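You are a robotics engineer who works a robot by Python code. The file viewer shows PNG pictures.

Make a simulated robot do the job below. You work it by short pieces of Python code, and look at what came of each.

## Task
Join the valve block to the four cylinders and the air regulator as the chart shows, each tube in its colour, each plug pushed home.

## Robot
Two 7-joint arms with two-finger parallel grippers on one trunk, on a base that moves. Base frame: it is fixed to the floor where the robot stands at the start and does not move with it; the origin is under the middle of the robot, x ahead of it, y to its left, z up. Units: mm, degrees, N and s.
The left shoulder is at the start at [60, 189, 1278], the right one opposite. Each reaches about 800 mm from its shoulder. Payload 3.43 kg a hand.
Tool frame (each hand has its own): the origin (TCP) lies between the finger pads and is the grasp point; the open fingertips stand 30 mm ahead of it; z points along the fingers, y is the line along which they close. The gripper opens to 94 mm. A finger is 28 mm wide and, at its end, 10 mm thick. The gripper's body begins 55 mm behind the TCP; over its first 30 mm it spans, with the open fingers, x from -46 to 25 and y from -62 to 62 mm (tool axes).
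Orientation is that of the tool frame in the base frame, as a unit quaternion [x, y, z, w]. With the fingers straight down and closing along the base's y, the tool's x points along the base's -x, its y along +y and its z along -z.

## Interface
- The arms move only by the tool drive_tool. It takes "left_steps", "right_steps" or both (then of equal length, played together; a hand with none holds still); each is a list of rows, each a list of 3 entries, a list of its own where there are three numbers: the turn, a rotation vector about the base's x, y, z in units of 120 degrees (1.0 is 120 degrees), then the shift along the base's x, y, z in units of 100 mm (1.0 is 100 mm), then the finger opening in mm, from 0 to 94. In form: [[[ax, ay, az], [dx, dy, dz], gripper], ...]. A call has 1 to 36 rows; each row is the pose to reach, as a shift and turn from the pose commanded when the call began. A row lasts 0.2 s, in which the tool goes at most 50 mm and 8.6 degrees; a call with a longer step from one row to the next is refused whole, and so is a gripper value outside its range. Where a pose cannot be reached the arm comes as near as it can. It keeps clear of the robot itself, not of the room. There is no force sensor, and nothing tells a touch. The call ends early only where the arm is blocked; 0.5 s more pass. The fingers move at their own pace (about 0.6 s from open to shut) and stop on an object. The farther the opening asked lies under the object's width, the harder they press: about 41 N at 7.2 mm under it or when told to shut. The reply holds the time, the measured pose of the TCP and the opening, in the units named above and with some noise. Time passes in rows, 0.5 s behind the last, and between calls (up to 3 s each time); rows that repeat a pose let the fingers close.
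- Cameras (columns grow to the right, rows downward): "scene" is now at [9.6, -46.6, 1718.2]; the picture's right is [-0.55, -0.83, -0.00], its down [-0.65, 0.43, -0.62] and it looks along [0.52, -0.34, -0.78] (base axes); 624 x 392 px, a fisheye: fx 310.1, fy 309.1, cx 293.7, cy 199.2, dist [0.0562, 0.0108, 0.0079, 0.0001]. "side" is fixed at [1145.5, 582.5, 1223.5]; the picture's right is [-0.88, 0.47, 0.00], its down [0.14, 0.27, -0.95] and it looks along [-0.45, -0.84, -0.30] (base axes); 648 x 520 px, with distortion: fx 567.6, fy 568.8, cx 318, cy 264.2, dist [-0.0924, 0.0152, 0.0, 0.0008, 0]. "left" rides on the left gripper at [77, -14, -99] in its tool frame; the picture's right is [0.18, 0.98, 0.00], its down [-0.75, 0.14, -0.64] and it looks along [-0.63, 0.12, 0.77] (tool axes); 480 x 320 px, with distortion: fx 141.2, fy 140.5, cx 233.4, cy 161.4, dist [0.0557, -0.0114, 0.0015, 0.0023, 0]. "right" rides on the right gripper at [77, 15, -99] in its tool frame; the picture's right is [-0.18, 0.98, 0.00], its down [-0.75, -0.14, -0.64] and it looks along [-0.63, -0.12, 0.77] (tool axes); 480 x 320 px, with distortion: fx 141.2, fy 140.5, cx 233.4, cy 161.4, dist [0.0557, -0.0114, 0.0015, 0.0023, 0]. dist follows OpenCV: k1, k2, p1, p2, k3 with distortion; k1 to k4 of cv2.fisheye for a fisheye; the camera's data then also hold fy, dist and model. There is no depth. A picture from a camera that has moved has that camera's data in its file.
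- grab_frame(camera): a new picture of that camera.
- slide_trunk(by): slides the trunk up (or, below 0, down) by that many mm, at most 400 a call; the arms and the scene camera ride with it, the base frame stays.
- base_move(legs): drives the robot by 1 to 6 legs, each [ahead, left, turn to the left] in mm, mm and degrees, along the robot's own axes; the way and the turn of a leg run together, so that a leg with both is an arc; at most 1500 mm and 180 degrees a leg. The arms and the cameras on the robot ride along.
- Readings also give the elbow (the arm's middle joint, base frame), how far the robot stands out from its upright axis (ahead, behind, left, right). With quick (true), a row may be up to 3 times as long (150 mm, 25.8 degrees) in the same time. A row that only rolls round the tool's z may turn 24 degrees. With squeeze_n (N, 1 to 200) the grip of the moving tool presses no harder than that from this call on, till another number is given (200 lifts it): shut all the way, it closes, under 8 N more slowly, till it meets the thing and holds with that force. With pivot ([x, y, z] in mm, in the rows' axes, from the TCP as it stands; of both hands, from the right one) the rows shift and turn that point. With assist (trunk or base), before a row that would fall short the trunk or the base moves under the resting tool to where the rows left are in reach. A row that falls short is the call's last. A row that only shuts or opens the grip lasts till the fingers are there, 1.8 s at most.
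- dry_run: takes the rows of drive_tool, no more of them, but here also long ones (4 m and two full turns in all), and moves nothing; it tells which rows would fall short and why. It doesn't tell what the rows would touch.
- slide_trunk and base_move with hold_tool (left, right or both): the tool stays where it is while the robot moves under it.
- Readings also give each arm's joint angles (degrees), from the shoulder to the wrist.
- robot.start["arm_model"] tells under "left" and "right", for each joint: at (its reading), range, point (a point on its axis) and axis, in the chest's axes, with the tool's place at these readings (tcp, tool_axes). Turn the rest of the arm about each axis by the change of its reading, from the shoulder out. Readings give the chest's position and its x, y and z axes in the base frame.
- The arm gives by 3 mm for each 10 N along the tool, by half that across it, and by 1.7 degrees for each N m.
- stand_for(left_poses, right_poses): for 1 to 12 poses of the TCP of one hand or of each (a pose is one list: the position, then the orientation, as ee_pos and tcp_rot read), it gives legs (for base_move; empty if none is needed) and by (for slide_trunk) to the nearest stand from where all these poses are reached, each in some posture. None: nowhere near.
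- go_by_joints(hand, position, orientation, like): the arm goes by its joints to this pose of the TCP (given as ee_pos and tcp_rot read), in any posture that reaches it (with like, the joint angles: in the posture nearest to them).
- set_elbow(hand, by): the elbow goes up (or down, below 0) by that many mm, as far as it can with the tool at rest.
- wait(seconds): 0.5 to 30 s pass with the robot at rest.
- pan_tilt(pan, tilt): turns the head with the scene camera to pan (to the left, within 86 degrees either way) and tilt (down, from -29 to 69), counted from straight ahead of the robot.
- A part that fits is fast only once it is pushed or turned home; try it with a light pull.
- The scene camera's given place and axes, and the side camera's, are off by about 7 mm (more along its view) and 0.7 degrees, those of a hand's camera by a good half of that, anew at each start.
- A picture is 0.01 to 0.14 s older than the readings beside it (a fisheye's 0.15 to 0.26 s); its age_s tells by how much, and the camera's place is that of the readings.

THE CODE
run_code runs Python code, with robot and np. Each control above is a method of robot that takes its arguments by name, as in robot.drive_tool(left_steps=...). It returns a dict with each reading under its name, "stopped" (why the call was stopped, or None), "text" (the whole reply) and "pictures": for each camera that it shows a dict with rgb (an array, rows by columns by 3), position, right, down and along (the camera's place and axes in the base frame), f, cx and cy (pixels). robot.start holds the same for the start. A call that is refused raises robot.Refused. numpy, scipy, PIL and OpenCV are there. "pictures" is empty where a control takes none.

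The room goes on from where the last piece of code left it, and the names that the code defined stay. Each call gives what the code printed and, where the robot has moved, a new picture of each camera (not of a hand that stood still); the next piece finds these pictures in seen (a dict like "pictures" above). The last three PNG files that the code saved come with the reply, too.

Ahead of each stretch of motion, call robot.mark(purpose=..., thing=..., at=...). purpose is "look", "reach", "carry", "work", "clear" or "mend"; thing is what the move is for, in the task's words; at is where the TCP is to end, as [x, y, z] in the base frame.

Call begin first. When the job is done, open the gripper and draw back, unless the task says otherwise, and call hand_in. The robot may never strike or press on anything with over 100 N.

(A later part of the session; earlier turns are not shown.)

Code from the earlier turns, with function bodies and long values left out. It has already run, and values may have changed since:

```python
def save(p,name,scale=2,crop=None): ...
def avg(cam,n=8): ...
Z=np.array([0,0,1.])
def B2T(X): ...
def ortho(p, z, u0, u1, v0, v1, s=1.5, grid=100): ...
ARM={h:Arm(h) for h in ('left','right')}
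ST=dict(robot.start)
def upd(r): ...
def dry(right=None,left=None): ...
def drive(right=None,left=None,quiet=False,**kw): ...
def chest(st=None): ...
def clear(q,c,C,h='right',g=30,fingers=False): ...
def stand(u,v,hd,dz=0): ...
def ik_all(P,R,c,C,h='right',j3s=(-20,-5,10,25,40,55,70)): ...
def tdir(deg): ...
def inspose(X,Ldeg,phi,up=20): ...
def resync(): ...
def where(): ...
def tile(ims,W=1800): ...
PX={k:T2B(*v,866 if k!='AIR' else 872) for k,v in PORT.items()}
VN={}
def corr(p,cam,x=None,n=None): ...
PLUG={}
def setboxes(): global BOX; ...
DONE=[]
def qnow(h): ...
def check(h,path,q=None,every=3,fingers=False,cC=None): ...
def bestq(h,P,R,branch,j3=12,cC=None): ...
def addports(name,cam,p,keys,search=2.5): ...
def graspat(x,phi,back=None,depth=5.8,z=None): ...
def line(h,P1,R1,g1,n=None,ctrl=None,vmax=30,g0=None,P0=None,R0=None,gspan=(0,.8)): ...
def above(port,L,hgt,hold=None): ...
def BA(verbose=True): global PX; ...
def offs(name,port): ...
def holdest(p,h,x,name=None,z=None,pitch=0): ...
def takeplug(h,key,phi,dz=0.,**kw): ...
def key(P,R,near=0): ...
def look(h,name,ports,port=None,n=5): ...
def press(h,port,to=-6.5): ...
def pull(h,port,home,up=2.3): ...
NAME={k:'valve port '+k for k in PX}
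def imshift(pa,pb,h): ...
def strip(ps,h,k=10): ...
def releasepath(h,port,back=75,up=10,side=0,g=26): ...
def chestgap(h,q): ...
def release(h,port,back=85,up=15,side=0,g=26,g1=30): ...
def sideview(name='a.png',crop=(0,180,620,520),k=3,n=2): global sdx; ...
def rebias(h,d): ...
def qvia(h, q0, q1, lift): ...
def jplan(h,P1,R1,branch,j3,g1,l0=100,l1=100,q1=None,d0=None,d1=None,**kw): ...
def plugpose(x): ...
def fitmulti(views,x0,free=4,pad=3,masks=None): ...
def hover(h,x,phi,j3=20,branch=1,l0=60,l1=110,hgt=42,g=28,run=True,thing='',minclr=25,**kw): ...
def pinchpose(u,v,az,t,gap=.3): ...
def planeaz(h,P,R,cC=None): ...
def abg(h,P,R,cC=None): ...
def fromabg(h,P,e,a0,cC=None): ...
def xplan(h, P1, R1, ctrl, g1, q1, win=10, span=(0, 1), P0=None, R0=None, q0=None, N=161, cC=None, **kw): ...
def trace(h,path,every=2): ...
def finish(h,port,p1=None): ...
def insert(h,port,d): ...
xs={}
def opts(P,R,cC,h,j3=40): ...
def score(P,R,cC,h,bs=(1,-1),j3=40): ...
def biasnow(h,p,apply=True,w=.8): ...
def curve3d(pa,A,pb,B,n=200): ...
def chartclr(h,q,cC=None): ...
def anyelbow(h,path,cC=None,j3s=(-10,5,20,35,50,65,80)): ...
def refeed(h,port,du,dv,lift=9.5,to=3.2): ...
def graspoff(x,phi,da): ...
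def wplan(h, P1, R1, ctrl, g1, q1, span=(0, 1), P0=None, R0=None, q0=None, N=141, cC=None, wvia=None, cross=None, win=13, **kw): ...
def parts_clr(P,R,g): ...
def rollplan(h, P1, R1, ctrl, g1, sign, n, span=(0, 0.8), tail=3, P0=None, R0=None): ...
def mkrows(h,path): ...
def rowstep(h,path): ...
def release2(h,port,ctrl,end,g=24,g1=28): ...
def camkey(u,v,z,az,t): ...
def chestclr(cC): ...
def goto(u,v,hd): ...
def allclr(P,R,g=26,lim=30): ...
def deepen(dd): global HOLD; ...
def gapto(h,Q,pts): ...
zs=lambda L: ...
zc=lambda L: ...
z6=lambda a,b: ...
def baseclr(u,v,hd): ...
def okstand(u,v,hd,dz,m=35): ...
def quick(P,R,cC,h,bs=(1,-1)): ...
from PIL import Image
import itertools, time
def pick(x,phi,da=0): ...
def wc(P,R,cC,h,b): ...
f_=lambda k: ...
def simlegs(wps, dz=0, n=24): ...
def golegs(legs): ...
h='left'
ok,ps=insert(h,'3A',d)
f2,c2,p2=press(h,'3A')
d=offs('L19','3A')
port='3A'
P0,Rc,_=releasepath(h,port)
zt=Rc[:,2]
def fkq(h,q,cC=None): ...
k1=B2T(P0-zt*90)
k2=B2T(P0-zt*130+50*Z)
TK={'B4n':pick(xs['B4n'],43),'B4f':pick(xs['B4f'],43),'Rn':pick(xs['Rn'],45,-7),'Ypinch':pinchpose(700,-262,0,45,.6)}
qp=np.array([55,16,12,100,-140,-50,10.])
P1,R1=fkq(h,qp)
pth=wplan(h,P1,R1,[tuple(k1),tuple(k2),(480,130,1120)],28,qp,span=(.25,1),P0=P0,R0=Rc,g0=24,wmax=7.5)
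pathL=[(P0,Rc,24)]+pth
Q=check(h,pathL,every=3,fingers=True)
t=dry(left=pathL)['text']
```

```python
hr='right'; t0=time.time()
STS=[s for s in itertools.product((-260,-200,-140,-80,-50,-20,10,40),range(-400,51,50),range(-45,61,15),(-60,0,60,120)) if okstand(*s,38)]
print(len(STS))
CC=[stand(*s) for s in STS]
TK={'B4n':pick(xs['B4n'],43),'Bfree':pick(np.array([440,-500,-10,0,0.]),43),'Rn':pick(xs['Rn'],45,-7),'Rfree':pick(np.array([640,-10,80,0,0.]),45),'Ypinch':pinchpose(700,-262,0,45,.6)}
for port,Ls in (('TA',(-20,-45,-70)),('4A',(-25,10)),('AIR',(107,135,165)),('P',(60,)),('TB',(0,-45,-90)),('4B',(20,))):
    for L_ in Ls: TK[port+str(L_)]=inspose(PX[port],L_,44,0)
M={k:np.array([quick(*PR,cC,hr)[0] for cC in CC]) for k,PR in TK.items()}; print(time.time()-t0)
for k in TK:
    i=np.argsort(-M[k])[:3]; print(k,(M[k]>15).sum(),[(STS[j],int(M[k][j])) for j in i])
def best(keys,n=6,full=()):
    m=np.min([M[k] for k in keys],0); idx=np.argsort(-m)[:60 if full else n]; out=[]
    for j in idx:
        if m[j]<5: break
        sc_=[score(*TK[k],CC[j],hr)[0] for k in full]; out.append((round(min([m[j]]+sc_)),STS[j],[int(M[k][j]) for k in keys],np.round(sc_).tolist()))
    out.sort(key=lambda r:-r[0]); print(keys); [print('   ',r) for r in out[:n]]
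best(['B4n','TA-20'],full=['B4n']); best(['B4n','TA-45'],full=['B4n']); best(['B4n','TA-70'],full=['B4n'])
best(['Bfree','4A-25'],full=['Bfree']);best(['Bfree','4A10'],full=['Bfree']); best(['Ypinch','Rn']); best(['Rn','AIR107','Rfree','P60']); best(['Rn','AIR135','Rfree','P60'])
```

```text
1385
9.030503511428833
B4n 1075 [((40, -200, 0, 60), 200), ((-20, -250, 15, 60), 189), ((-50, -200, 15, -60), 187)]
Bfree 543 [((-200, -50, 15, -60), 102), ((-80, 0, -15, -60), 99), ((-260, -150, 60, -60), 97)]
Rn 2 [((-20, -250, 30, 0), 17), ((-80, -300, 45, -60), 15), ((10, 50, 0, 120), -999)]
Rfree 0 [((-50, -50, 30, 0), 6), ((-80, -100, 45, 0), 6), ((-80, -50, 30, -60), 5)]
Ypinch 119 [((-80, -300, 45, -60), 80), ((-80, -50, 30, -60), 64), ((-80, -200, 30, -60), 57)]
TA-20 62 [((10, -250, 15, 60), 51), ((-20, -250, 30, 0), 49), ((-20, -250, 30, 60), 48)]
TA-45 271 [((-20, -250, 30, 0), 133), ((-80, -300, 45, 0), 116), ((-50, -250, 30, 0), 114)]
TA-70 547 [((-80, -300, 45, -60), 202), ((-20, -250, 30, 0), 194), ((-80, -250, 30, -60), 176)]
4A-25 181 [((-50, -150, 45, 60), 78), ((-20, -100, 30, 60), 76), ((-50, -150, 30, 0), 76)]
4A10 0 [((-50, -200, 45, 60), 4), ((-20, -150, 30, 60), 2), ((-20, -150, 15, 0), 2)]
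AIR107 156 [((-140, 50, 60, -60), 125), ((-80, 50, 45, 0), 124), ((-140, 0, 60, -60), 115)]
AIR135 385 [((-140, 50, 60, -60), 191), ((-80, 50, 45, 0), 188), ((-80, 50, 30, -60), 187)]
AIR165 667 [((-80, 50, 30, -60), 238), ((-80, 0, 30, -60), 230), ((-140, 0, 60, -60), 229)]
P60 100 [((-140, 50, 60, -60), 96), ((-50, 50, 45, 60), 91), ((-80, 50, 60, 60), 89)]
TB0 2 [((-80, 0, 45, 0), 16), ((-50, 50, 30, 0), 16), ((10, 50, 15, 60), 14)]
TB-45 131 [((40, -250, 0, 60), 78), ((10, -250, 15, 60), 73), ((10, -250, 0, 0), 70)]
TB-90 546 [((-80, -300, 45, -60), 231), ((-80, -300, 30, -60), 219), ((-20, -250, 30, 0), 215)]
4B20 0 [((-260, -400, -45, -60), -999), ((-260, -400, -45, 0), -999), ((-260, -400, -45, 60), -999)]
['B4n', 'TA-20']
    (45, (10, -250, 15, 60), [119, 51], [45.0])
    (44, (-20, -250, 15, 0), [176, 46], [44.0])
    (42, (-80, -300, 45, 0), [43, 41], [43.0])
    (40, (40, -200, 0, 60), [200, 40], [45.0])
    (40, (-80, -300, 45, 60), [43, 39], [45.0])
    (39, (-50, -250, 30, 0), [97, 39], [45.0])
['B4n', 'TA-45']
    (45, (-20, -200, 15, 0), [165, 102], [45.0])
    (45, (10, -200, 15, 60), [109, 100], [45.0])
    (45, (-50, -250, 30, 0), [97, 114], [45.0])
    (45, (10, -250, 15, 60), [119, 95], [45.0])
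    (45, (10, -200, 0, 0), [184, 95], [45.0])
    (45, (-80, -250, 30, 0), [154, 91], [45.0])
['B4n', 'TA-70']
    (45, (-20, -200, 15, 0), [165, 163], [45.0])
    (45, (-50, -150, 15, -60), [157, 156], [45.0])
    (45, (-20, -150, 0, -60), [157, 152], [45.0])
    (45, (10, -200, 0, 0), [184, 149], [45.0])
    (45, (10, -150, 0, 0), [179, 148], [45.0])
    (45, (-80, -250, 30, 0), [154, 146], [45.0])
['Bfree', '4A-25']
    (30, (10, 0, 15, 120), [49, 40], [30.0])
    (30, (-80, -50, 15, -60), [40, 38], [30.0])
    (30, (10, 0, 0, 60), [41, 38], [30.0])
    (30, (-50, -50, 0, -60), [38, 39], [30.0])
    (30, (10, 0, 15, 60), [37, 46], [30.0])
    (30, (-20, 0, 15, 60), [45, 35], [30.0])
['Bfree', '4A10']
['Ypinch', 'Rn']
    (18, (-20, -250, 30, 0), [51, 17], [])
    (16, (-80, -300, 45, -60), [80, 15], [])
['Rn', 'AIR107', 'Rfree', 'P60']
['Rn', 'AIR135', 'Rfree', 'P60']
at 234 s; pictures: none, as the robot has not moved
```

```python
def sols(P,R,cC,h,j3=25):
    out=[]
    for b in (1,-1):
        q=bestq(h,P,R,b,j3,cC)
        if q is not None: out.append('%s tw %d c%.0f%s g%.0f'%(q.round(0).astype(int).tolist(),q[4]+q[6],*clear(q,*cC,h),chestgap(h,q)))
    return ' | '.join(out) or '--'
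for L_ in (-15,-40): TK['4A%d'%L_]=inspose(PX['4A'],L_,44,0); TK['4B%d'%L_]=inspose(PX['4B'],L_,44,0)
TK['TA-30']=inspose(PX['TA'],-30,44,0)
for s in [(-20,-200,15,0),(-50,-250,30,0),(-20,-250,30,0),(-80,-150,15,0),(10,-150,15,60),(-60,-150,30,0)]:
    cC=stand(*s); print(s,okstand(*s,38),round(chestclr(cC)))
    for k in ('B4n','TA-30','TA-45','Bfree','4A-25','4A-40','TB-45','4B-15','Ypinch'): print('   ',k,sols(*TK[k],cC,hr))
for L_ in (-20,-30,-45,-60): print('TA',L_,allclr(*inspose(PX['TA'],L_,44,-2),g=24,lim=30))
```

```text
(-20, -200, 15, 0) True 63
    B4n [88, 67, 56, 95, 116, 54, -48] tw 68 c40chart g64 | [88, 86, 24, 116, -58, -59, 123] tw 64 c40chart g70
    TA-30 [6, 75, 24, 58, -151, -63, 16] tw -134 c9Scyl g171
    TA-45 [10, 73, 20, 71, 40, 55, -166] tw -125 c9Scyl g183 | [10, 72, 24, 69, -140, -55, 15] tw -125 c9Scyl g181
    Bfree [45, 42, 92, 53, 161, 53, -3] tw 158 c25Trod g101 | [45, 78, 24, 107, -15, -75, 170] tw 154 c25Trod g125
    4A-25 [-15, 84, 24, 32, -143, -73, 34] tw -109 c-13knob g119
    4A-40 [-13, 77, 24, 52, -131, -59, 30] tw -101 c4knob g140
    TB-45 [28, 72, 24, 66, -155, -60, 11] tw -144 c26Srod g172
    4B-15 --
    Ypinch [2, 84, 24, 41, -146, 17, -23] tw -169 c49table g146 | [2, 84, 24, 41, 34, -17, 157] tw 190 c49table g146
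(-50, -250, 30, 0) True 63
    B4n [105, 67, 60, 94, 117, 54, -52] tw 65 c40chart g49 | [105, 89, 24, 118, -57, -60, 117] tw 60 c40chart g57
    TA-30 [19, 74, 24, 61, -149, -62, 16] tw -132 c9Scyl g177
    TA-45 [23, 71, 24, 71, 43, 54, -166] tw -123 c9Scyl g179 | [23, 71, 24, 71, -137, -54, 14] tw -123 c9Scyl g179
    Bfree [57, 80, 24, 109, -13, -79, 171] tw 157 c24Trod g108
    4A-25 [-3, 84, 24, 32, -142, -72, 35] tw -106 c-13knob g140
    4A-40 [0, 77, 24, 52, -130, -58, 31] tw -98 c3knob g159
    TB-45 [41, 79, 8, 81, 28, 55, -172] tw -143 c26Srod g170 | [41, 71, 24, 70, -153, -57, 10] tw -142 c26Srod g166
    4B-15 --
    Ypinch [15, 84, 24, 44, -144, 19, -23] tw -167 c49table g161 | [15, 84, 24, 44, 36, -19, 157] tw 192 c49table g161
(-20, -250, 30, 0) True 38
    B4n [121, 89, 24, 118, 118, 49, -72] tw 46 c40chart g46 | [121, 89, 24, 118, -62, -49, 108] tw 46 c40chart g46
    TA-30 [18, 75, 16, 76, 35, 54, -169] tw -134 c9Scyl g186 | [18, 71, 24, 70, -146, -56, 12] tw -133 c9Scyl g183
    TA-45 [22, 69, 24, 79, 47, 49, -172] tw -124 c9Scyl g183 | [22, 69, 24, 79, -133, -49, 8] tw -124 c9Scyl g183
    Bfree [62, 82, 24, 113, -16, -84, 166] tw 150 c24Trod g89
    4A-25 [-5, 79, 24, 46, -138, -65, 30] tw -108 c-13knob g148
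    4A-40 [-2, 73, 24, 62, 56, 53, -155] tw -99 c4knob g163 | [-2, 73, 24, 62, -124, -53, 25] tw -99 c3knob g163
    TB-45 [42, 62, 40, 66, 28, 55, -172] tw -144 c26Srod g161 | [42, 69, 24, 78, -151, -51, 6] tw -145 c26Srod g169
    4B-15 --
    Ypinch [14, 80, 24, 56, -153, 26, -13] tw -165 c49table g168 | [14, 80, 24, 56, 27, -26, 167] tw 194 c49table g168
(-80, -150, 15, 0) True 115
    B4n [75, 65, 48, 92, 117, 55, -31] tw 86 c40chart g111 | [75, 79, 24, 108, -59, -57, 143] tw 83 c40chart g114
    TA-30 [13, 84, 24, 32, -158, -80, 20] tw -137 c9Scyl g159
    TA-45 [17, 78, 24, 47, -150, -69, 22] tw -127 c9Scyl g169
    Bfree [48, 65, 44, 79, 159, 55, -4] tw 155 c25Trod g147
    4A-25 [-7, 100, 12, 14, -149, -88, 37] tw -112 c-13knob g113
    4A-40 [-4, 83, 24, 35, -140, -70, 35] tw -105 c4knob g139
    TB-45 [32, 83, 24, 36, -161, -79, 17] tw -144 c26Srod g147
    4B-15 --
    Ypinch [9, 106, 8, 16, -37, 7, -139] tw -175 c10chart g130 | [9, 106, 8, 16, 143, -7, 41] tw 184 c10chart g130
(10, -150, 15, 60) True 67
    B4n [103, 91, 24, 98, 103, 45, -47] tw 56 c40chart g114 | [103, 91, 24, 98, -77, -45, 133] tw 56 c40chart g114
    TA-30 [13, 95, -4, 76, 27, 55, -172] tw -144 c9Scyl g167 | [13, 83, 24, 57, -154, -58, 10] tw -143 c9Scyl g160
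    TA-45 [18, 81, 24, 65, 37, 52, -172] tw -134 c9Scyl g164 | [18, 81, 24, 65, -143, -52, 8] tw -134 c9Scyl g164
    Bfree [62, 61, 88, 35, 145, 50, -3] tw 142 c25Trod g68 | [62, 88, 24, 93, -28, -68, 164] tw 136 c25Trod g120
    4A-25 [-12, 88, 24, 41, -143, -64, 24] tw -118 c-13knob g116
    4A-40 [-9, 83, 24, 56, 51, 53, -161] tw -110 c4knob g132 | [-9, 83, 24, 56, -129, -53, 19] tw -110 c3knob g132
    TB-45 [36, 83, 24, 57, -161, -59, 8] tw -153 c26Srod g144
    4B-15 --
    Ypinch [8, 91, 32, 31, -164, 19, -10] tw -174 c49table g128 | [8, 92, 28, 35, 15, -20, 171] tw 186 c49table g132
(-60, -150, 30, 0) True 62
    B4n [109, 78, 24, 107, 105, 48, -39] tw 65 c40chart g115 | [109, 78, 24, 107, -75, -48, 141] tw 65 c40chart g115
    TA-30 [32, 74, 24, 60, -159, -64, 11] tw -147 c9Scyl g166
    TA-45 [37, 83, 0, 84, 32, 55, -170] tw -138 c9Scyl g172 | [37, 72, 24, 68, -150, -58, 12] tw -137 c9Scyl g167
    Bfree [77, 57, 60, 72, 147, 54, -6] tw 141 c24Trod g135 | [77, 75, 24, 99, -30, -62, 168] tw 138 c24Trod g150
    4A-25 [9, 77, 24, 51, -147, -66, 22] tw -124 c-13knob g169
    4A-40 [12, 78, 12, 72, 46, 55, -162] tw -115 c4knob g185 | [12, 73, 24, 64, -135, -56, 20] tw -115 c4knob g180
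    TB-45 [54, 78, 16, 63, -164, -66, 9] tw -154 c26Srod g155
    4B-15 [9, 109, -4, 20, -156, -93, 29] tw -126 c5knob g136
    Ypinch [27, 78, 52, 10, -160, 6, -18] tw -178 c49table g119 | [27, 78, 44, 24, 10, -11, 172] tw 182 c49table g132
TA -20 {'table': np.float64(28.6), 'knob': np.float64(18.0), 'Scyl': np.float64(11.7), 'Tcyl': np.float64(-11.5), 'Tfeet': np.float64(22.8)}
TA -30 {'table': np.float64(28.6), 'Scyl': np.float64(10.7), 'Tcyl': np.float64(-15.2), 'Tfeet': np.float64(22.8)}
TA -45 {'table': np.float64(28.6), 'Scyl': np.float64(10.7), 'Tcyl': np.float64(-21.2), 'Tfeet': np.float64(22.8)}
TA -60 {'table': np.float64(28.6), 'Scyl': np.float64(16.0), 'Tcyl': np.float64(-21.2), 'Tfeet': np.float64(22.8)}
at 234 s; pictures: none, as the robot has not moved
```

```python
def wc2(P,R,cC,h,bs=(1,-1),j3s=(-10,5,20,35,50,65)):
    v=[chartclr(h,q,cC) for q in ik_all(P,R,*cC,h,j3s=j3s) if np.sign(q[5]) in bs]; return round(min(v)) if v else -99
for L_ in (50,60,70,80,90): print('TA',L_,{k:float(v) for k,v in allclr(*inspose(PX['TA'],L_,44,-2),g=24,lim=35).items()})
TK['TA70']=inspose(PX['TA'],70,44,0); TK['TA80']=inspose(PX['TA'],80,44,0)
res=[]
for s in itertools.product((-140,-100,-60,-20),range(-250,1,50),(0,15,30,45),(0,40,80)):
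    if not okstand(*s,40): continue
    cC=stand(*s); m=[quick(*TK['B4n'],cC,hr,(1,))[0],quick(*TK['TA70'],cC,hr,(-1,))[0]]
    if min(m)<10: continue
    q=bestq(hr,*TK['B4n'],1,25,cC); w=[wc2(*TK['B4n'],cC,hr),wc2(*TK['TA70'],cC,hr),chestgap(hr,q)]
    res.append((round(min(m[0]*1.5,m[1],*w)),s,np.round(m).tolist(),np.round(w).tolist()))
res.sort(key=lambda r:-r[0])
for r in res[:10]: print(r)
for r in res[:2]:
    cC=stand(*r[1])
    for k in ('B4n','TA70','TA80'): print('   ',k,sols(*TK[k],cC,hr))
# far stand for the second plug (twist on the negative side)
def tw(P,R,cC,h,neg=True,j3s=(-10,10,30)):
    best=(-999,None)
    for q in ik_all(P,R,*cC,h,j3s=j3s):
        if (q[4]+q[6]<0)!=neg: continue
        m=np.minimum(q-ARM[h].rng[:,0],ARM[h].rng[:,1]-q); W=cC[1].T@(P-205*R[:,2]-cC[0])-[58.3,190.3 if h=='left' else -187.4,.5]
        s=min(m[[0,1,4,5,6]].min()*4,594-np.linalg.norm(W))
        if s>best[0]: best=(s,q)
    return best
for u in (-200,-260,-320,-380,-440):
    for v in (-150,-250,-350):
        s,q=tw(*TK['B4f'] if 'B4f' in TK else pick(xs['B4f'],44),stand(u,v,20,0),hr); print(u,v,round(s),None if q is None else q.round(0).tolist())
```

```text
TA 50 {'table': 28.6, 'valve': 32.3, 'air': 8.3, 'knob': 7.2, 'Tcyl': -8.2, 'Tfeet': 22.8}
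TA 60 {'table': 28.6, 'valve': 17.9, 'air': 12.7, 'knob': 15.5, 'Tcyl': -9.5, 'Tfeet': 22.8}
TA 70 {'table': 28.6, 'valve': 10.7, 'air': 29.5, 'knob': 27.5, 'Tcyl': -11.1, 'Tfeet': 22.8}
TA 80 {'table': 28.6, 'valve': 10.7, 'Tcyl': -11.5, 'Tfeet': 22.8}
TA 90 {'table': 28.6, 'valve': 10.7, 'Tcyl': -11.5, 'Tfeet': 22.8}
(38, (-140, -150, 45, 0), [27.0, 78.0], [38.0, 42.0, 135.0])
(38, (-140, -150, 45, 40), [28.0, 66.0], [38.0, 64.0, 117.0])
(38, (-140, -150, 45, 80), [29.0, 43.0], [38.0, 73.0, 100.0])
(38, (-140, -100, 30, 0), [25.0, 65.0], [38.0, 42.0, 154.0])
(38, (-140, -100, 30, 40), [26.0, 45.0], [38.0, 57.0, 138.0])
(38, (-140, -100, 45, 0), [33.0, 102.0], [38.0, 67.0, 132.0])
(38, (-140, -100, 45, 40), [33.0, 81.0], [38.0, 49.0, 113.0])
(38, (-140, -100, 45, 80), [33.0, 57.0], [38.0, 65.0, 95.0])
(38, (-140, -50, 30, 40), [32.0, 59.0], [38.0, 48.0, 136.0])
(38, (-140, -50, 45, 0), [32.0, 113.0], [38.0, 81.0, 126.0])
    B4n [115, 75, 24, 98, 103, 49, -23] tw 79 c40chart g135 | [115, 75, 24, 98, -77, -49, 157] tw 79 c40chart g135
    TA70 [20, 74, 24, 59, 146, -62, -18] tw 127 c9valve g174
    TA80 [18, 76, 16, 72, -43, 55, 164] tw 121 c9valve g184 | [18, 72, 24, 66, 138, -56, -17] tw 121 c9valve g181
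    B4n [115, 83, 24, 89, 102, 48, -22] tw 80 c40chart g117 | [115, 83, 24, 89, -78, -48, 158] tw 80 c40chart g117
    TA70 [20, 82, 24, 50, 146, -63, -19] tw 127 c9valve g158
    TA80 [18, 85, 12, 67, -43, 55, 164] tw 121 c9valve g170 | [18, 80, 24, 58, 138, -56, -17] tw 120 c9valve g166
-200 -150 -999 None
-200 -250 -999 None
-200 -350 -999 None
-260 -150 20 [58.0, 73.0, 30.0, 67.0, -76.0, -43.0, -167.0]
-260 -250 -999 None
-260 -350 -999 None
-320 -150 80 [53.0, 78.0, 30.0, 51.0, -84.0, -40.0, -150.0]
-320 -250 18 [40.0, 74.0, 30.0, 66.0, -58.0, -40.0, -167.0]
-320 -350 -999 None
-380 -150 36 [49.0, 101.0, -10.0, 59.0, -91.0, -38.0, -136.0]
-380 -250 70 [37.0, 87.0, 10.0, 63.0, -67.0, -34.0, -153.0]
-380 -350 52 [24.0, 77.0, 30.0, 54.0, -50.0, -31.0, -159.0]
-440 -150 -999 None
-440 -250 21 [35.0, 105.0, -10.0, 49.0, -90.0, -30.0, -125.0]
-440 -350 35 [24.0, 101.0, -10.0, 58.0, -66.0, -25.0, -140.0]
at 234 s; pictures: none, as the robot has not moved
```

```python
S1=(-140,-100,45); cC=stand(*S1,55)
print([round(quick(*TK[k],cC,hr,b)[0]) for k,b in (('B4n',(1,)),('TA70',(-1,)),('TA80',(-1,)))],wc2(*TK['TA80'],cC,hr),wc2(*TK['TA70'],cC,hr))
legs,rec=simlegs([S1],55)
if rec[:,3].min()>30 and rec[:,4].min()>25 and rec[:,5].min()>35:
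    robot.mark(purpose='reach',thing='the blue tube for TURN A',at=TK['B4n'][0].tolist())
    r=robot.slide_trunk(by=1334-ST['chest position'][2]); upd(r); resync(); print(r['stopped'],where())
    r=golegs(legs); sc=avg('scene',6); save(sc,'a.png',2); p=avg(hr,4); save(p,'b.png',2)
```

```text
[33, 72, 91] 64 82
legs [[-113.9, -326.6, 87.3]] min leg/col/chest [ 71.  33. 120.]
None (np.float64(-43.8), np.float64(198.3), -42.3, 1334.6)
(np.float64(-138.7), np.float64(-97.3), 45.2, 1335.2) None [ 452. -288. 1289.  -17.   35.   -0.] [-206.  502. 1294.  139.  -11.  -29.]
at 241 s; pictures: scene, right, left, side, a.png, b.png
```

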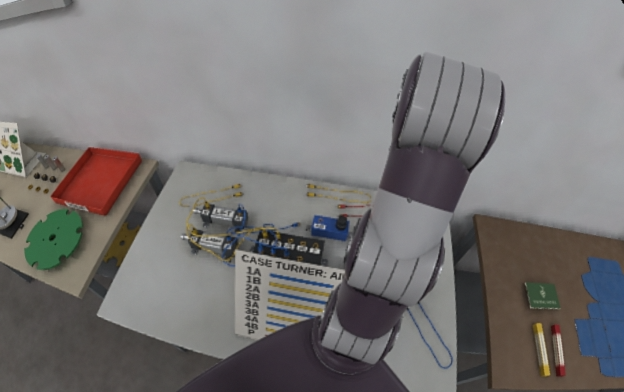

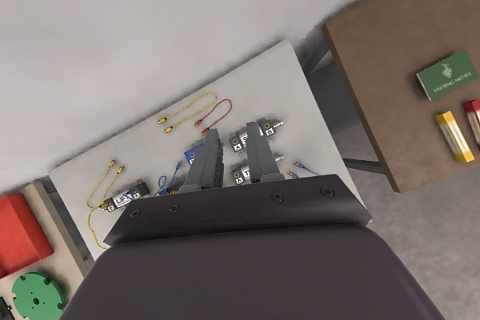

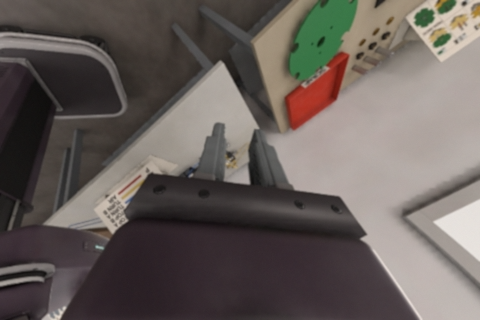

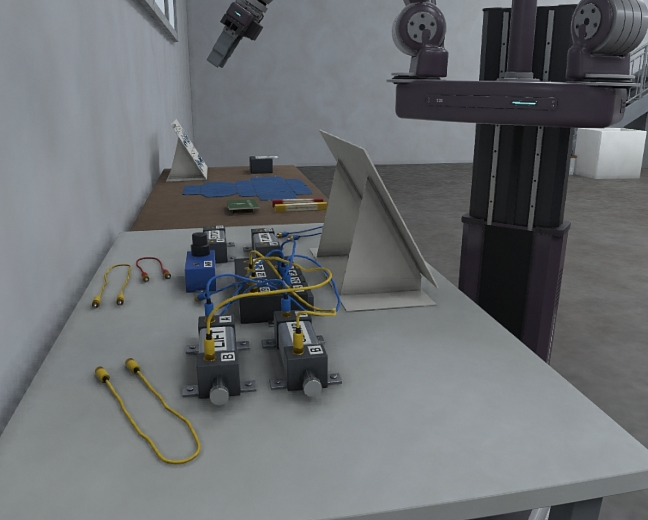

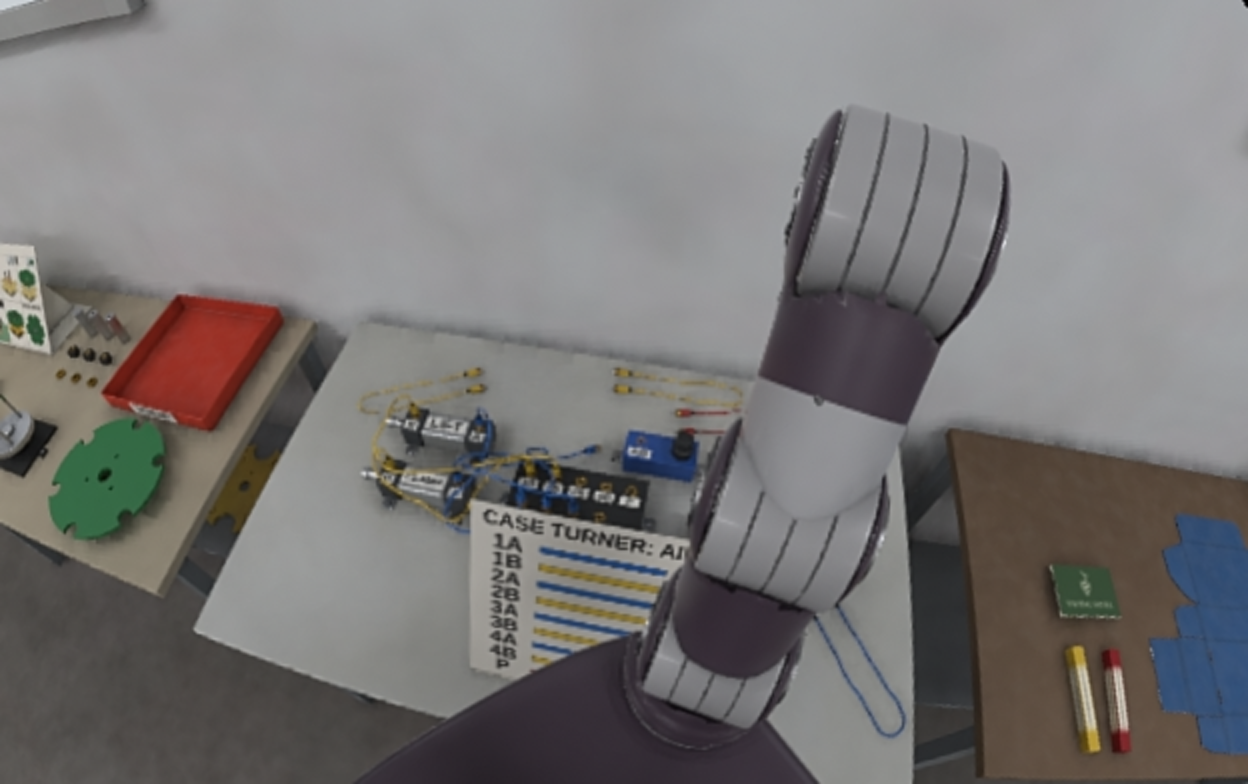

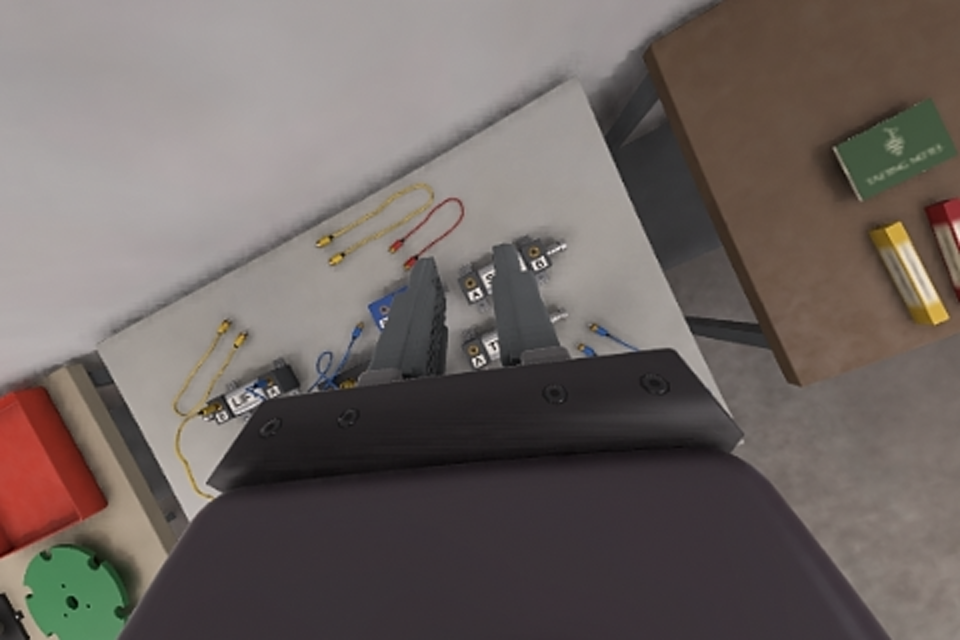

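```python
h='right'; phi=43
Pg,Rg=pick(xs['B4n'],phi,3); Ph=Pg+45*Z-6*tdir(26); q1=bestq(h,Ph,Rg,1,15); print(qnow(h).round(0),q1.round(0))
long=wplan(h,Ph,Rg,[(420,-420,1230),(330,-480,1100),(265,-440,980)],24,q1,wmax=7.9,span=(0,.9))
Q=check(h,long,every=4,fingers=True); print(min(chestgap(h,q) for q in Q),rowstep(h,long[:22]))
```

```text
[  57.   12.    2.  125.  -23.    8. -153.] [120.  81.  16.  89.  85.  46.  -8.]
0 [ 450. -294. 1286.] [  58   12    3  124  -23    8 -151] e 0.000 clr 227 chart
4 [ 431. -346. 1254.] [  66   17    3  121  -13   11 -139] e 0.000 clr 205 chart
8 [ 411. -381. 1221.] [  72   22    4  118   -2   15 -125] e 0.000 clr 171 chart
12 [ 392. -405. 1190.] [  78   27    5  115    9   19 -111] e 0.000 clr 151 chart
16 [ 372. -422. 1158.] [ 84  32   5 112  20  22 -97] e 0.000 clr 125 chart
20 [ 354. -433. 1127.] [ 89  38   6 110  30  26 -82] e 0.000 clr 112 chart
24 [ 336. -441. 1096.] [ 95  43   7 107  41  30 -68] e 0.000 clr 87 chart
28 [ 318. -445. 1064.] [101  50   8 105  52  34 -55] e 0.000 clr 64 chart
32 [ 301. -446. 1031.] [107  56   9 104  62  37 -41] e 0.000 clr 58 chart
36 [ 285. -444.  994.] [112  63  11 102  72  41 -27] e 0.000 clr 69 chart
40 [ 268. -438.  950.] [117  72  12  99  82  45 -13] e 0.000 clr 57 chart
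43 [ 255. -430.  896.] [120  82  12  92  86  46  -9] e 0.000 clr 46 table
rows 44 min clr 46 table at 43 max e 0.000 max dq [2. 5. 0. 3. 3. 1. 4.] steps 26.6 7.7
124.1662441655468 7.748210707347367
at 241 s; pictures: none, as the robot has not moved
```

```python
Pm,Rm=long[21][0],long[21][1]; qm=Q[21]
pa=wplan(h,Pm,Rm,[(420,-400,1230)],26,qm,wmax=7.9)
t=dry(right=pa)['text']; print(t,len(pa),rowstep(h,pa))
if t.startswith('every') and rowstep(h,pa)<8.55:
    drive(right=pa); p=avg(h,6); save(p,'b.png',2.5); sc=avg('scene',6); sdx=avg('side',4)
    Image.fromarray(ortho(corr(sc,'scene'),826,0,752,-620,100,1.5)).save('a.png'); biasnow(h,p)
```

```text
every row is in reach 23 7.70763226563471
right T [ 348.9 -435.5 1119.9] err(uvz) [-0.51, 0.12, 0.53] ang 0.35 w 26.4 q [91.1, 37.2, 8.9, 108.1, 33.6, 27.1, -79.7] chest z 1335.0
bias cam [-0.06, 0.04, -0.71] meas [-0.51, 0.12, 0.53] ang 0.18 0.35
at 246 s; pictures: scene, right, side, b.png, a.png
```

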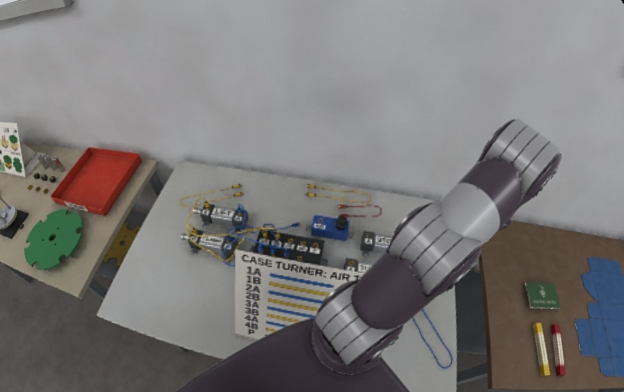

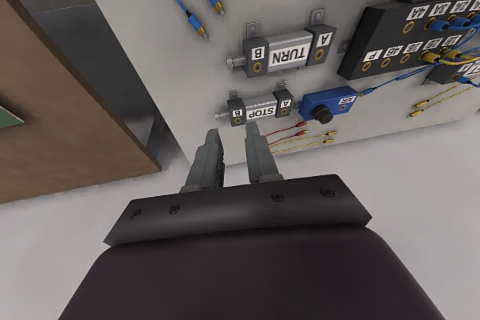

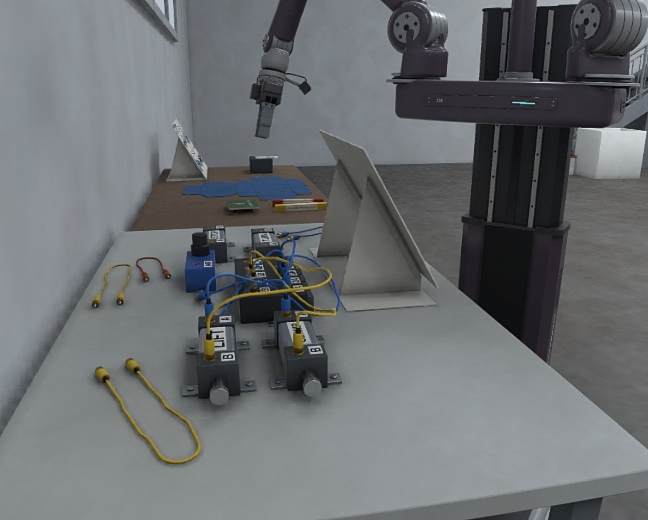

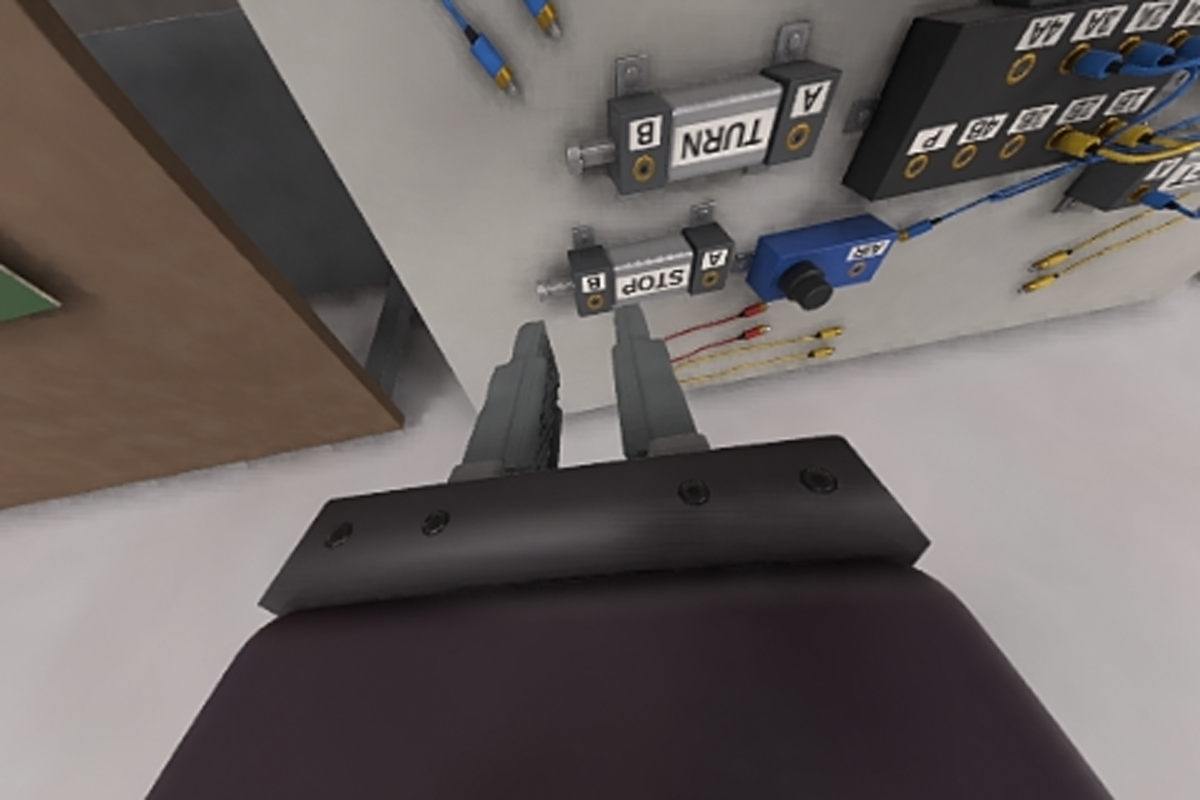

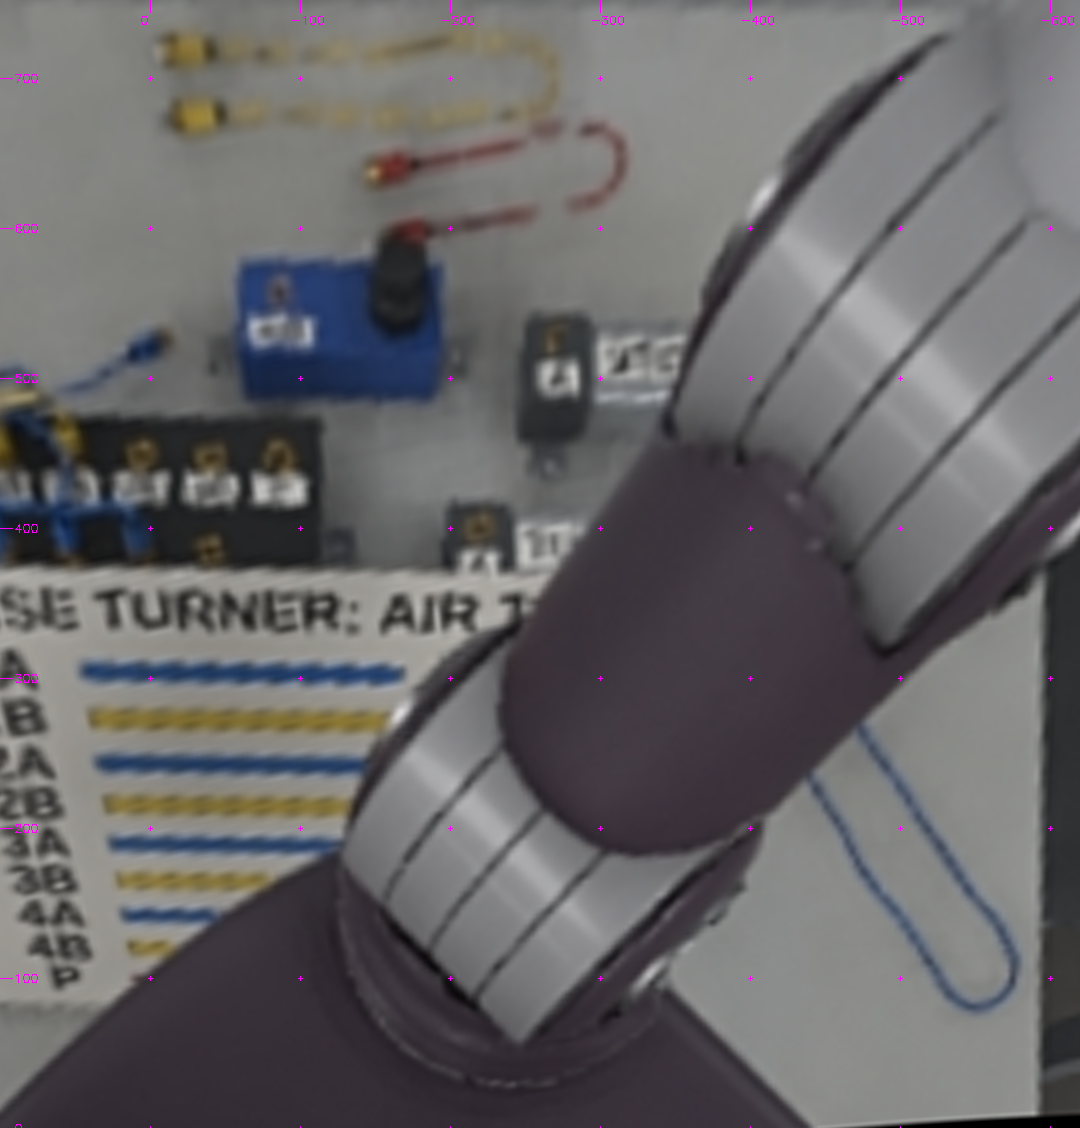

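```python
pics=addports('R15',h,p,['TA','TB','SA','SB','4A','P','4B','3B'],4); print(); BA(False); setboxes()
print({k:B2T(PX[k]).round(1).tolist() for k in ('TA','TB','SA','SB','AIR')},VN['R15'].round(2))
x,pics=fitmulti([('R15','right',p),('b','side',sdx)],xs['B4f'],3); xs['B4f']=x
Pg,Rg=pick(xs['B4n'],phi,0); Ph=Pg+45*Z-6*tdir(23); q1=bestq(h,Ph,Rg,1,15)
pb=wplan(h,Ph,Rg,[(305,-455,1040),(262,-438,970)],24,q1,wmax=7.8,span=(0,.9))
full=pb+line(h,Pg,Rg,24,n=3,P0=Ph,R0=Rg,g0=24)
Q=check(h,full,every=4,fingers=True); t=dry(right=full)['text']; print(t,rowstep(h,pb),min(chestgap(h,q) for q in Q)); m=anyelbow(h,full)
if t.startswith('every') and rowstep(h,pb)<8.55 and m>25:
    drive(right=pb); p=avg(h,5); save(p,'b.png',2)
    x,pics=fitmulti([('a','right',p)],xs['B4n'],3); biasnow(h,p,apply=False); Image.fromarray(tile(pics)).save('c.png')
```

```text
R15 TA [ 377.9 -215.4] amp 63 rel 0.12; R15 TB [ 376.9 -345.1] amp 60 rel 0.13; R15 SA [ 496.9 -266.4] amp 47 rel 0.13; R15 SB [ 496.2 -396.2] amp 51 rel 0.12; R15 4A [363.3 -44.7] amp 61 rel 0.12; R15 P [422.6 -89.5] amp 60 rel 0.13; R15 4B [423.  -45.5] amp 59 rel 0.12; R15 3B [423.4  -1.6] amp 55 rel 0.12; 
{'TA': [378.1, -214.6, 869.9], 'TB': [376.9, -344.5, 869.9], 'SA': [497.2, -265.8, 869.9], 'SB': [496.0, -395.7, 869.9], 'AIR': [524.2, -89.0, 873.0]} [ 0.1  0.1 -0.1 -0.   0.   0. ]
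fit [316.7, -441.6, 34.3, 0.0, 0.0] rms 0.84
0 [ 346. -437. 1114.] [ 92  39   9 107  34  27 -78] e 0.000 clr 108 chart
4 [ 322. -443. 1072.] [ 98  46  10 105  43  31 -67] e 0.000 clr 74 chart
8 [ 305. -444. 1039.] [103  52  11 103  54  34 -54] e 0.000 clr 52 chart
12 [ 290. -443. 1009.] [109  58  13 101  64  38 -42] e 0.000 clr 50 chart
16 [ 276. -440.  979.] [114  64  14 100  75  41 -29] e 0.000 clr 65 chart
20 [ 263. -435.  941.] [118  72  15  97  85  45 -16] e 0.000 clr 51 chart
24 [ 256. -428.  885.] [120  83  15  89  90  46 -11] e 0.000 clr 34 table
26 [ 260. -427.  851.] [119  90  14  83  90  46  -9] e 0.000 clr 1 table
rows 27 min clr 1 table at 26 max e 0.000 max dq [2. 5. 1. 4. 3. 1. 3.] steps 22.7 7.4
every row is in reach 7.400368372844175 105.57010953806156
chart/wall clr by elbow {-10: 36, 5: 36, 20: 36, 35: 36, 50: 36, 65: 36, 80: 36}
right T [ 253.9 -430.4  896.5] err(uvz) [-0.84, -1.42, 0.0] ang 0.32 w 25.0 q [120.6, 81.9, 12.9, 93.7, 89.9, 46.6, -11.6] chest z 1334.4
fit [289.9, -403.3, 33.9, 0.0, 0.0] rms 0.52
bias cam [-1.19, 0.41, -0.2] meas [-0.84, -1.42, 0.0] ang 0.33 0.32
at 251 s; pictures: scene, right, side, b.png, c.png
```

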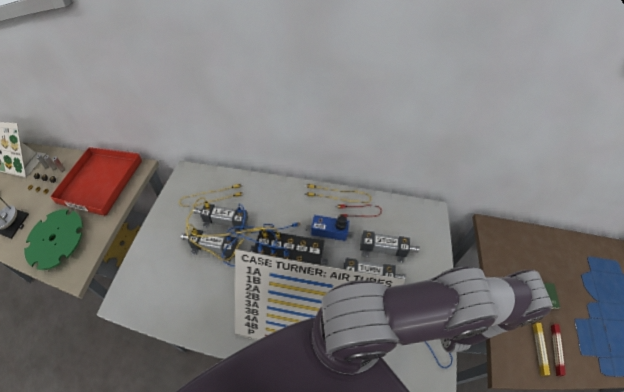

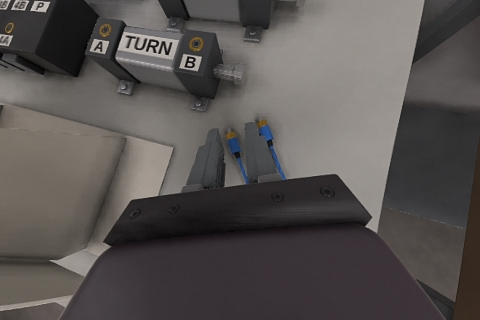

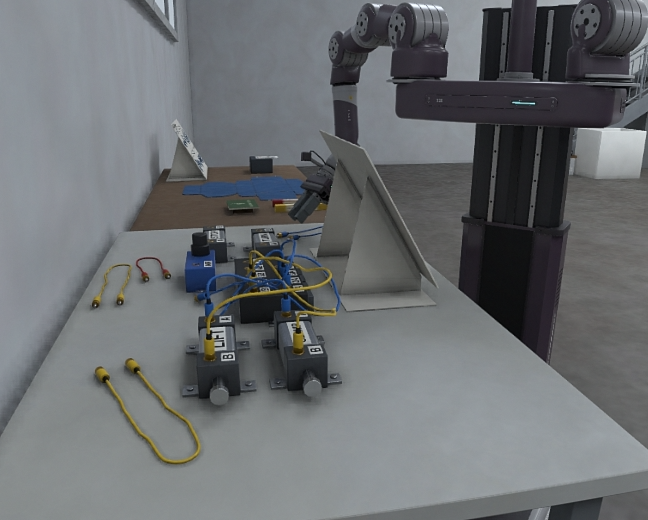

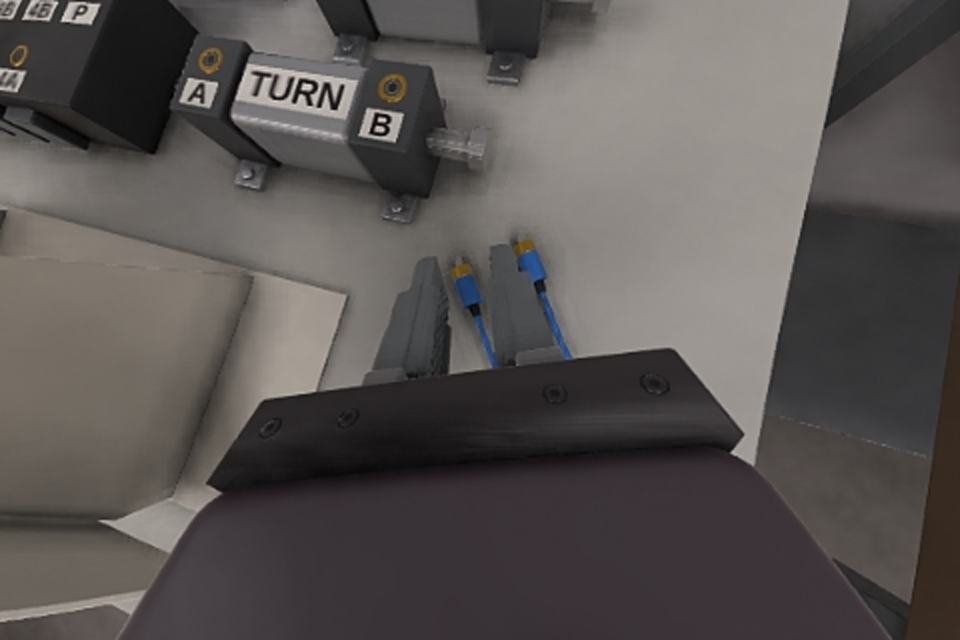

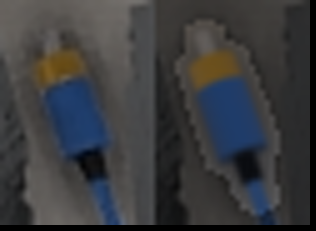

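```python
x,pics=fitmulti([('a','right',p)],x,3); biasnow(h,p); xo=graspoff(x,phi,-2)
print({k:float(v) for k,v in allclr(*graspat(xo,phi),g=24,lim=45).items()},sols(*graspat(xo,phi),chest(),h,13))
robot.mark(purpose='reach',thing='the blue tube for TURN A',at=graspat(xo,phi)[0].tolist())
PLUG['tmp']=xo; p=takeplug(h,'tmp',phi); del PLUG['tmp']
HOLD,pic=holdest(p,h,xo); print(HOLD); Image.fromarray(pic).save('c.png'); save(p,'b.png',4,(170,80,310,200))
```

```text
fit [289.9, -403.3, 34.0, 0.0, 0.0] rms 0.52
bias cam [-1.19, 0.41, -0.2] meas [-0.84, -1.42, 0.0] ang 0.33 0.32
{'chart': 43.3, 'table': 0.8} [117, 91, 12, 81, 79, 46, -5] tw 74 c43chart g110 | [117, 73, 56, 43, -111, -49, -170] tw -280 c43chart g89
right T [ 260.8 -422.   853.2] err(uvz) [-0.64, -0.33, 1.7] ang 0.25 w 12.2 q [118.0, 92.0, 9.1, 82.4, 78.3, 46.3, -4.5] chest z 1334.3
from table: face [3.7, 0.41, 42.94] phi 42.9 yaw 0.1 depth 3.9 foot s -21.3 front corner s -2.7
in hand face [4.24, -0.51, 43.52] phi 42.9 yaw 0.0 depth 3.9 foot s -22.1 front corner s -3.5 x [0.78, -0.51] e 3.5
(array([ 4.2, -0.5, 43.5]), array([0.7, 0. , 0.7]))
at 253 s; pictures: scene, right, side, c.png, b.png
```

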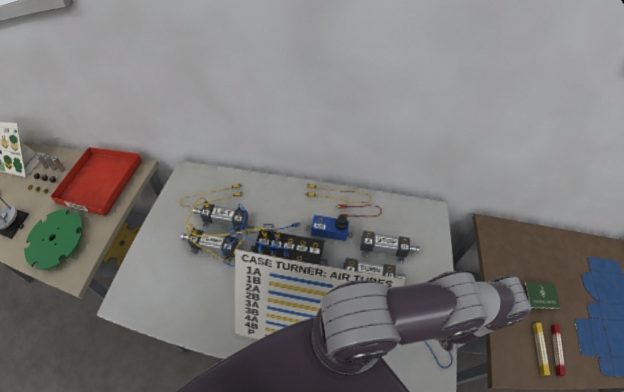

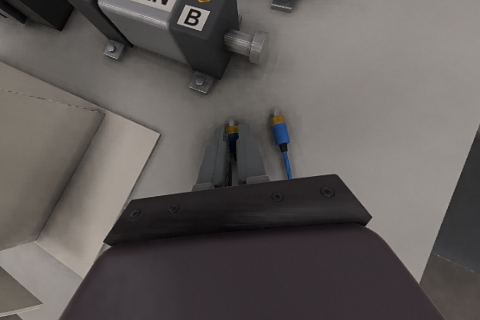

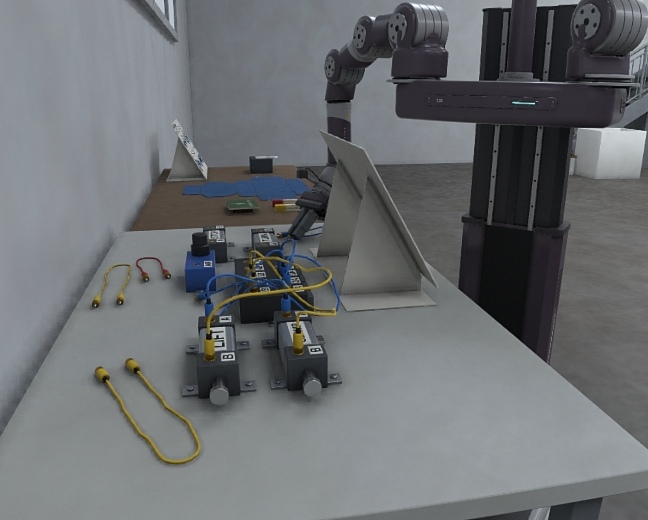

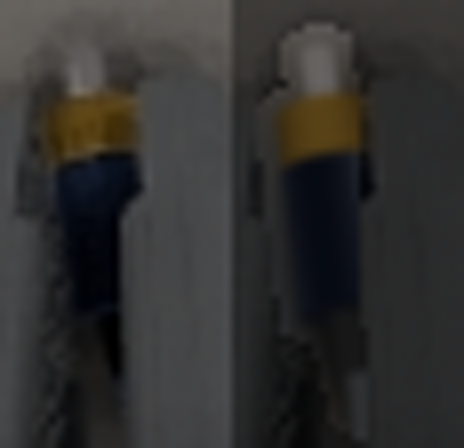

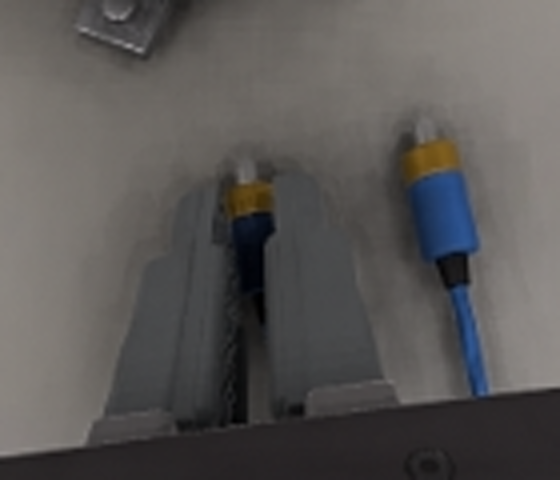

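```python
HOLD=(np.array([HOLD[0][0],-.4,HOLD[0][2]]),HOLD[1]); L=76
P2,R2=above('TA',L,20); q1=bestq(h,P2,R2,-1,15); print(q1.round(0))
path=wplan(h,P2,R2,[(262,-425,960),(420,-440,1000),(400,-300,1010),(384,-192,985)],0,q1,span=(.1,.92),cross=112,wmax=7.6,g0=0)
Q=check(h,path,every=2,fingers=True); t=dry(right=path)['text']; print(t,rowstep(h,path),min(chestgap(h,q) for q in Q)); trace(h,path,3); anyelbow(h,path)
```

```text
[ 25.  77.  16.  74. 134. -51. -14.]
0 [ 263. -422.  865.] [117  89  10  85  79  46  -5] e 0.000 clr 15 table
2 [ 296. -421.  929.] [110  75  11  97  87  42  -5] e 0.000 clr 41 chart
4 [ 340. -400.  966.] [ 95  62  13 106 105  29  -6] e 0.000 clr 45 chart
6 [ 364. -374.  981.] [ 82  57  13 108 112  16  -8] e 0.000 clr 51 chart
8 [ 376. -350.  987.] [ 73  55  12 107 113   5  -9] e 0.000 clr 70 chart
10 [ 383. -327.  989.] [ 64  54  13 105 113  -6 -11] e 0.000 clr 84 chart
12 [ 388. -301.  989.] [ 54  56  13 104 113 -17 -11] e 0.000 clr 86 Tcyl
14 [ 390. -265.  984.] [ 43  60  12 100 116 -29 -12] e 0.000 clr 80 Tcyl
16 [ 387. -212.  962.] [ 29  72   8  90 128 -46 -13] e 0.000 clr 60 Tcyl
18 [ 385. -189.  925.] [ 25  81   6  80 133 -50 -13] e 0.000 clr 23 Tcyl
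rows 19 min clr 15 table at 0 max e 0.000 max dq [ 8.  9.  2.  7. 10.  9.  1.] steps 40.4 7.0
every row is in reach 7.254038148410202 115.6564427393553
0 [ 292. -403.  839.] [32. 47.  0.] | 3 [ 345. -398.  919.] [31. 36. -1.] | 6 [ 379. -366.  941.] [38. 17. -5.] | 9 [ 387. -337.  945.] [54.  1. -6.] | 12 [ 388. -308.  946.] [ 69. -15.  -4.] | 15 [ 386. -261.  938.] [ 78. -33.  -1.] | 18 [ 378. -215.  890.] [ 76. -43.  -0.] | 
chart/wall clr by elbow {-10: 31, 5: 31, 20: 31, 35: 31, 50: 31, 65: 31, 80: 31}
at 253 s; pictures: scene, side
```

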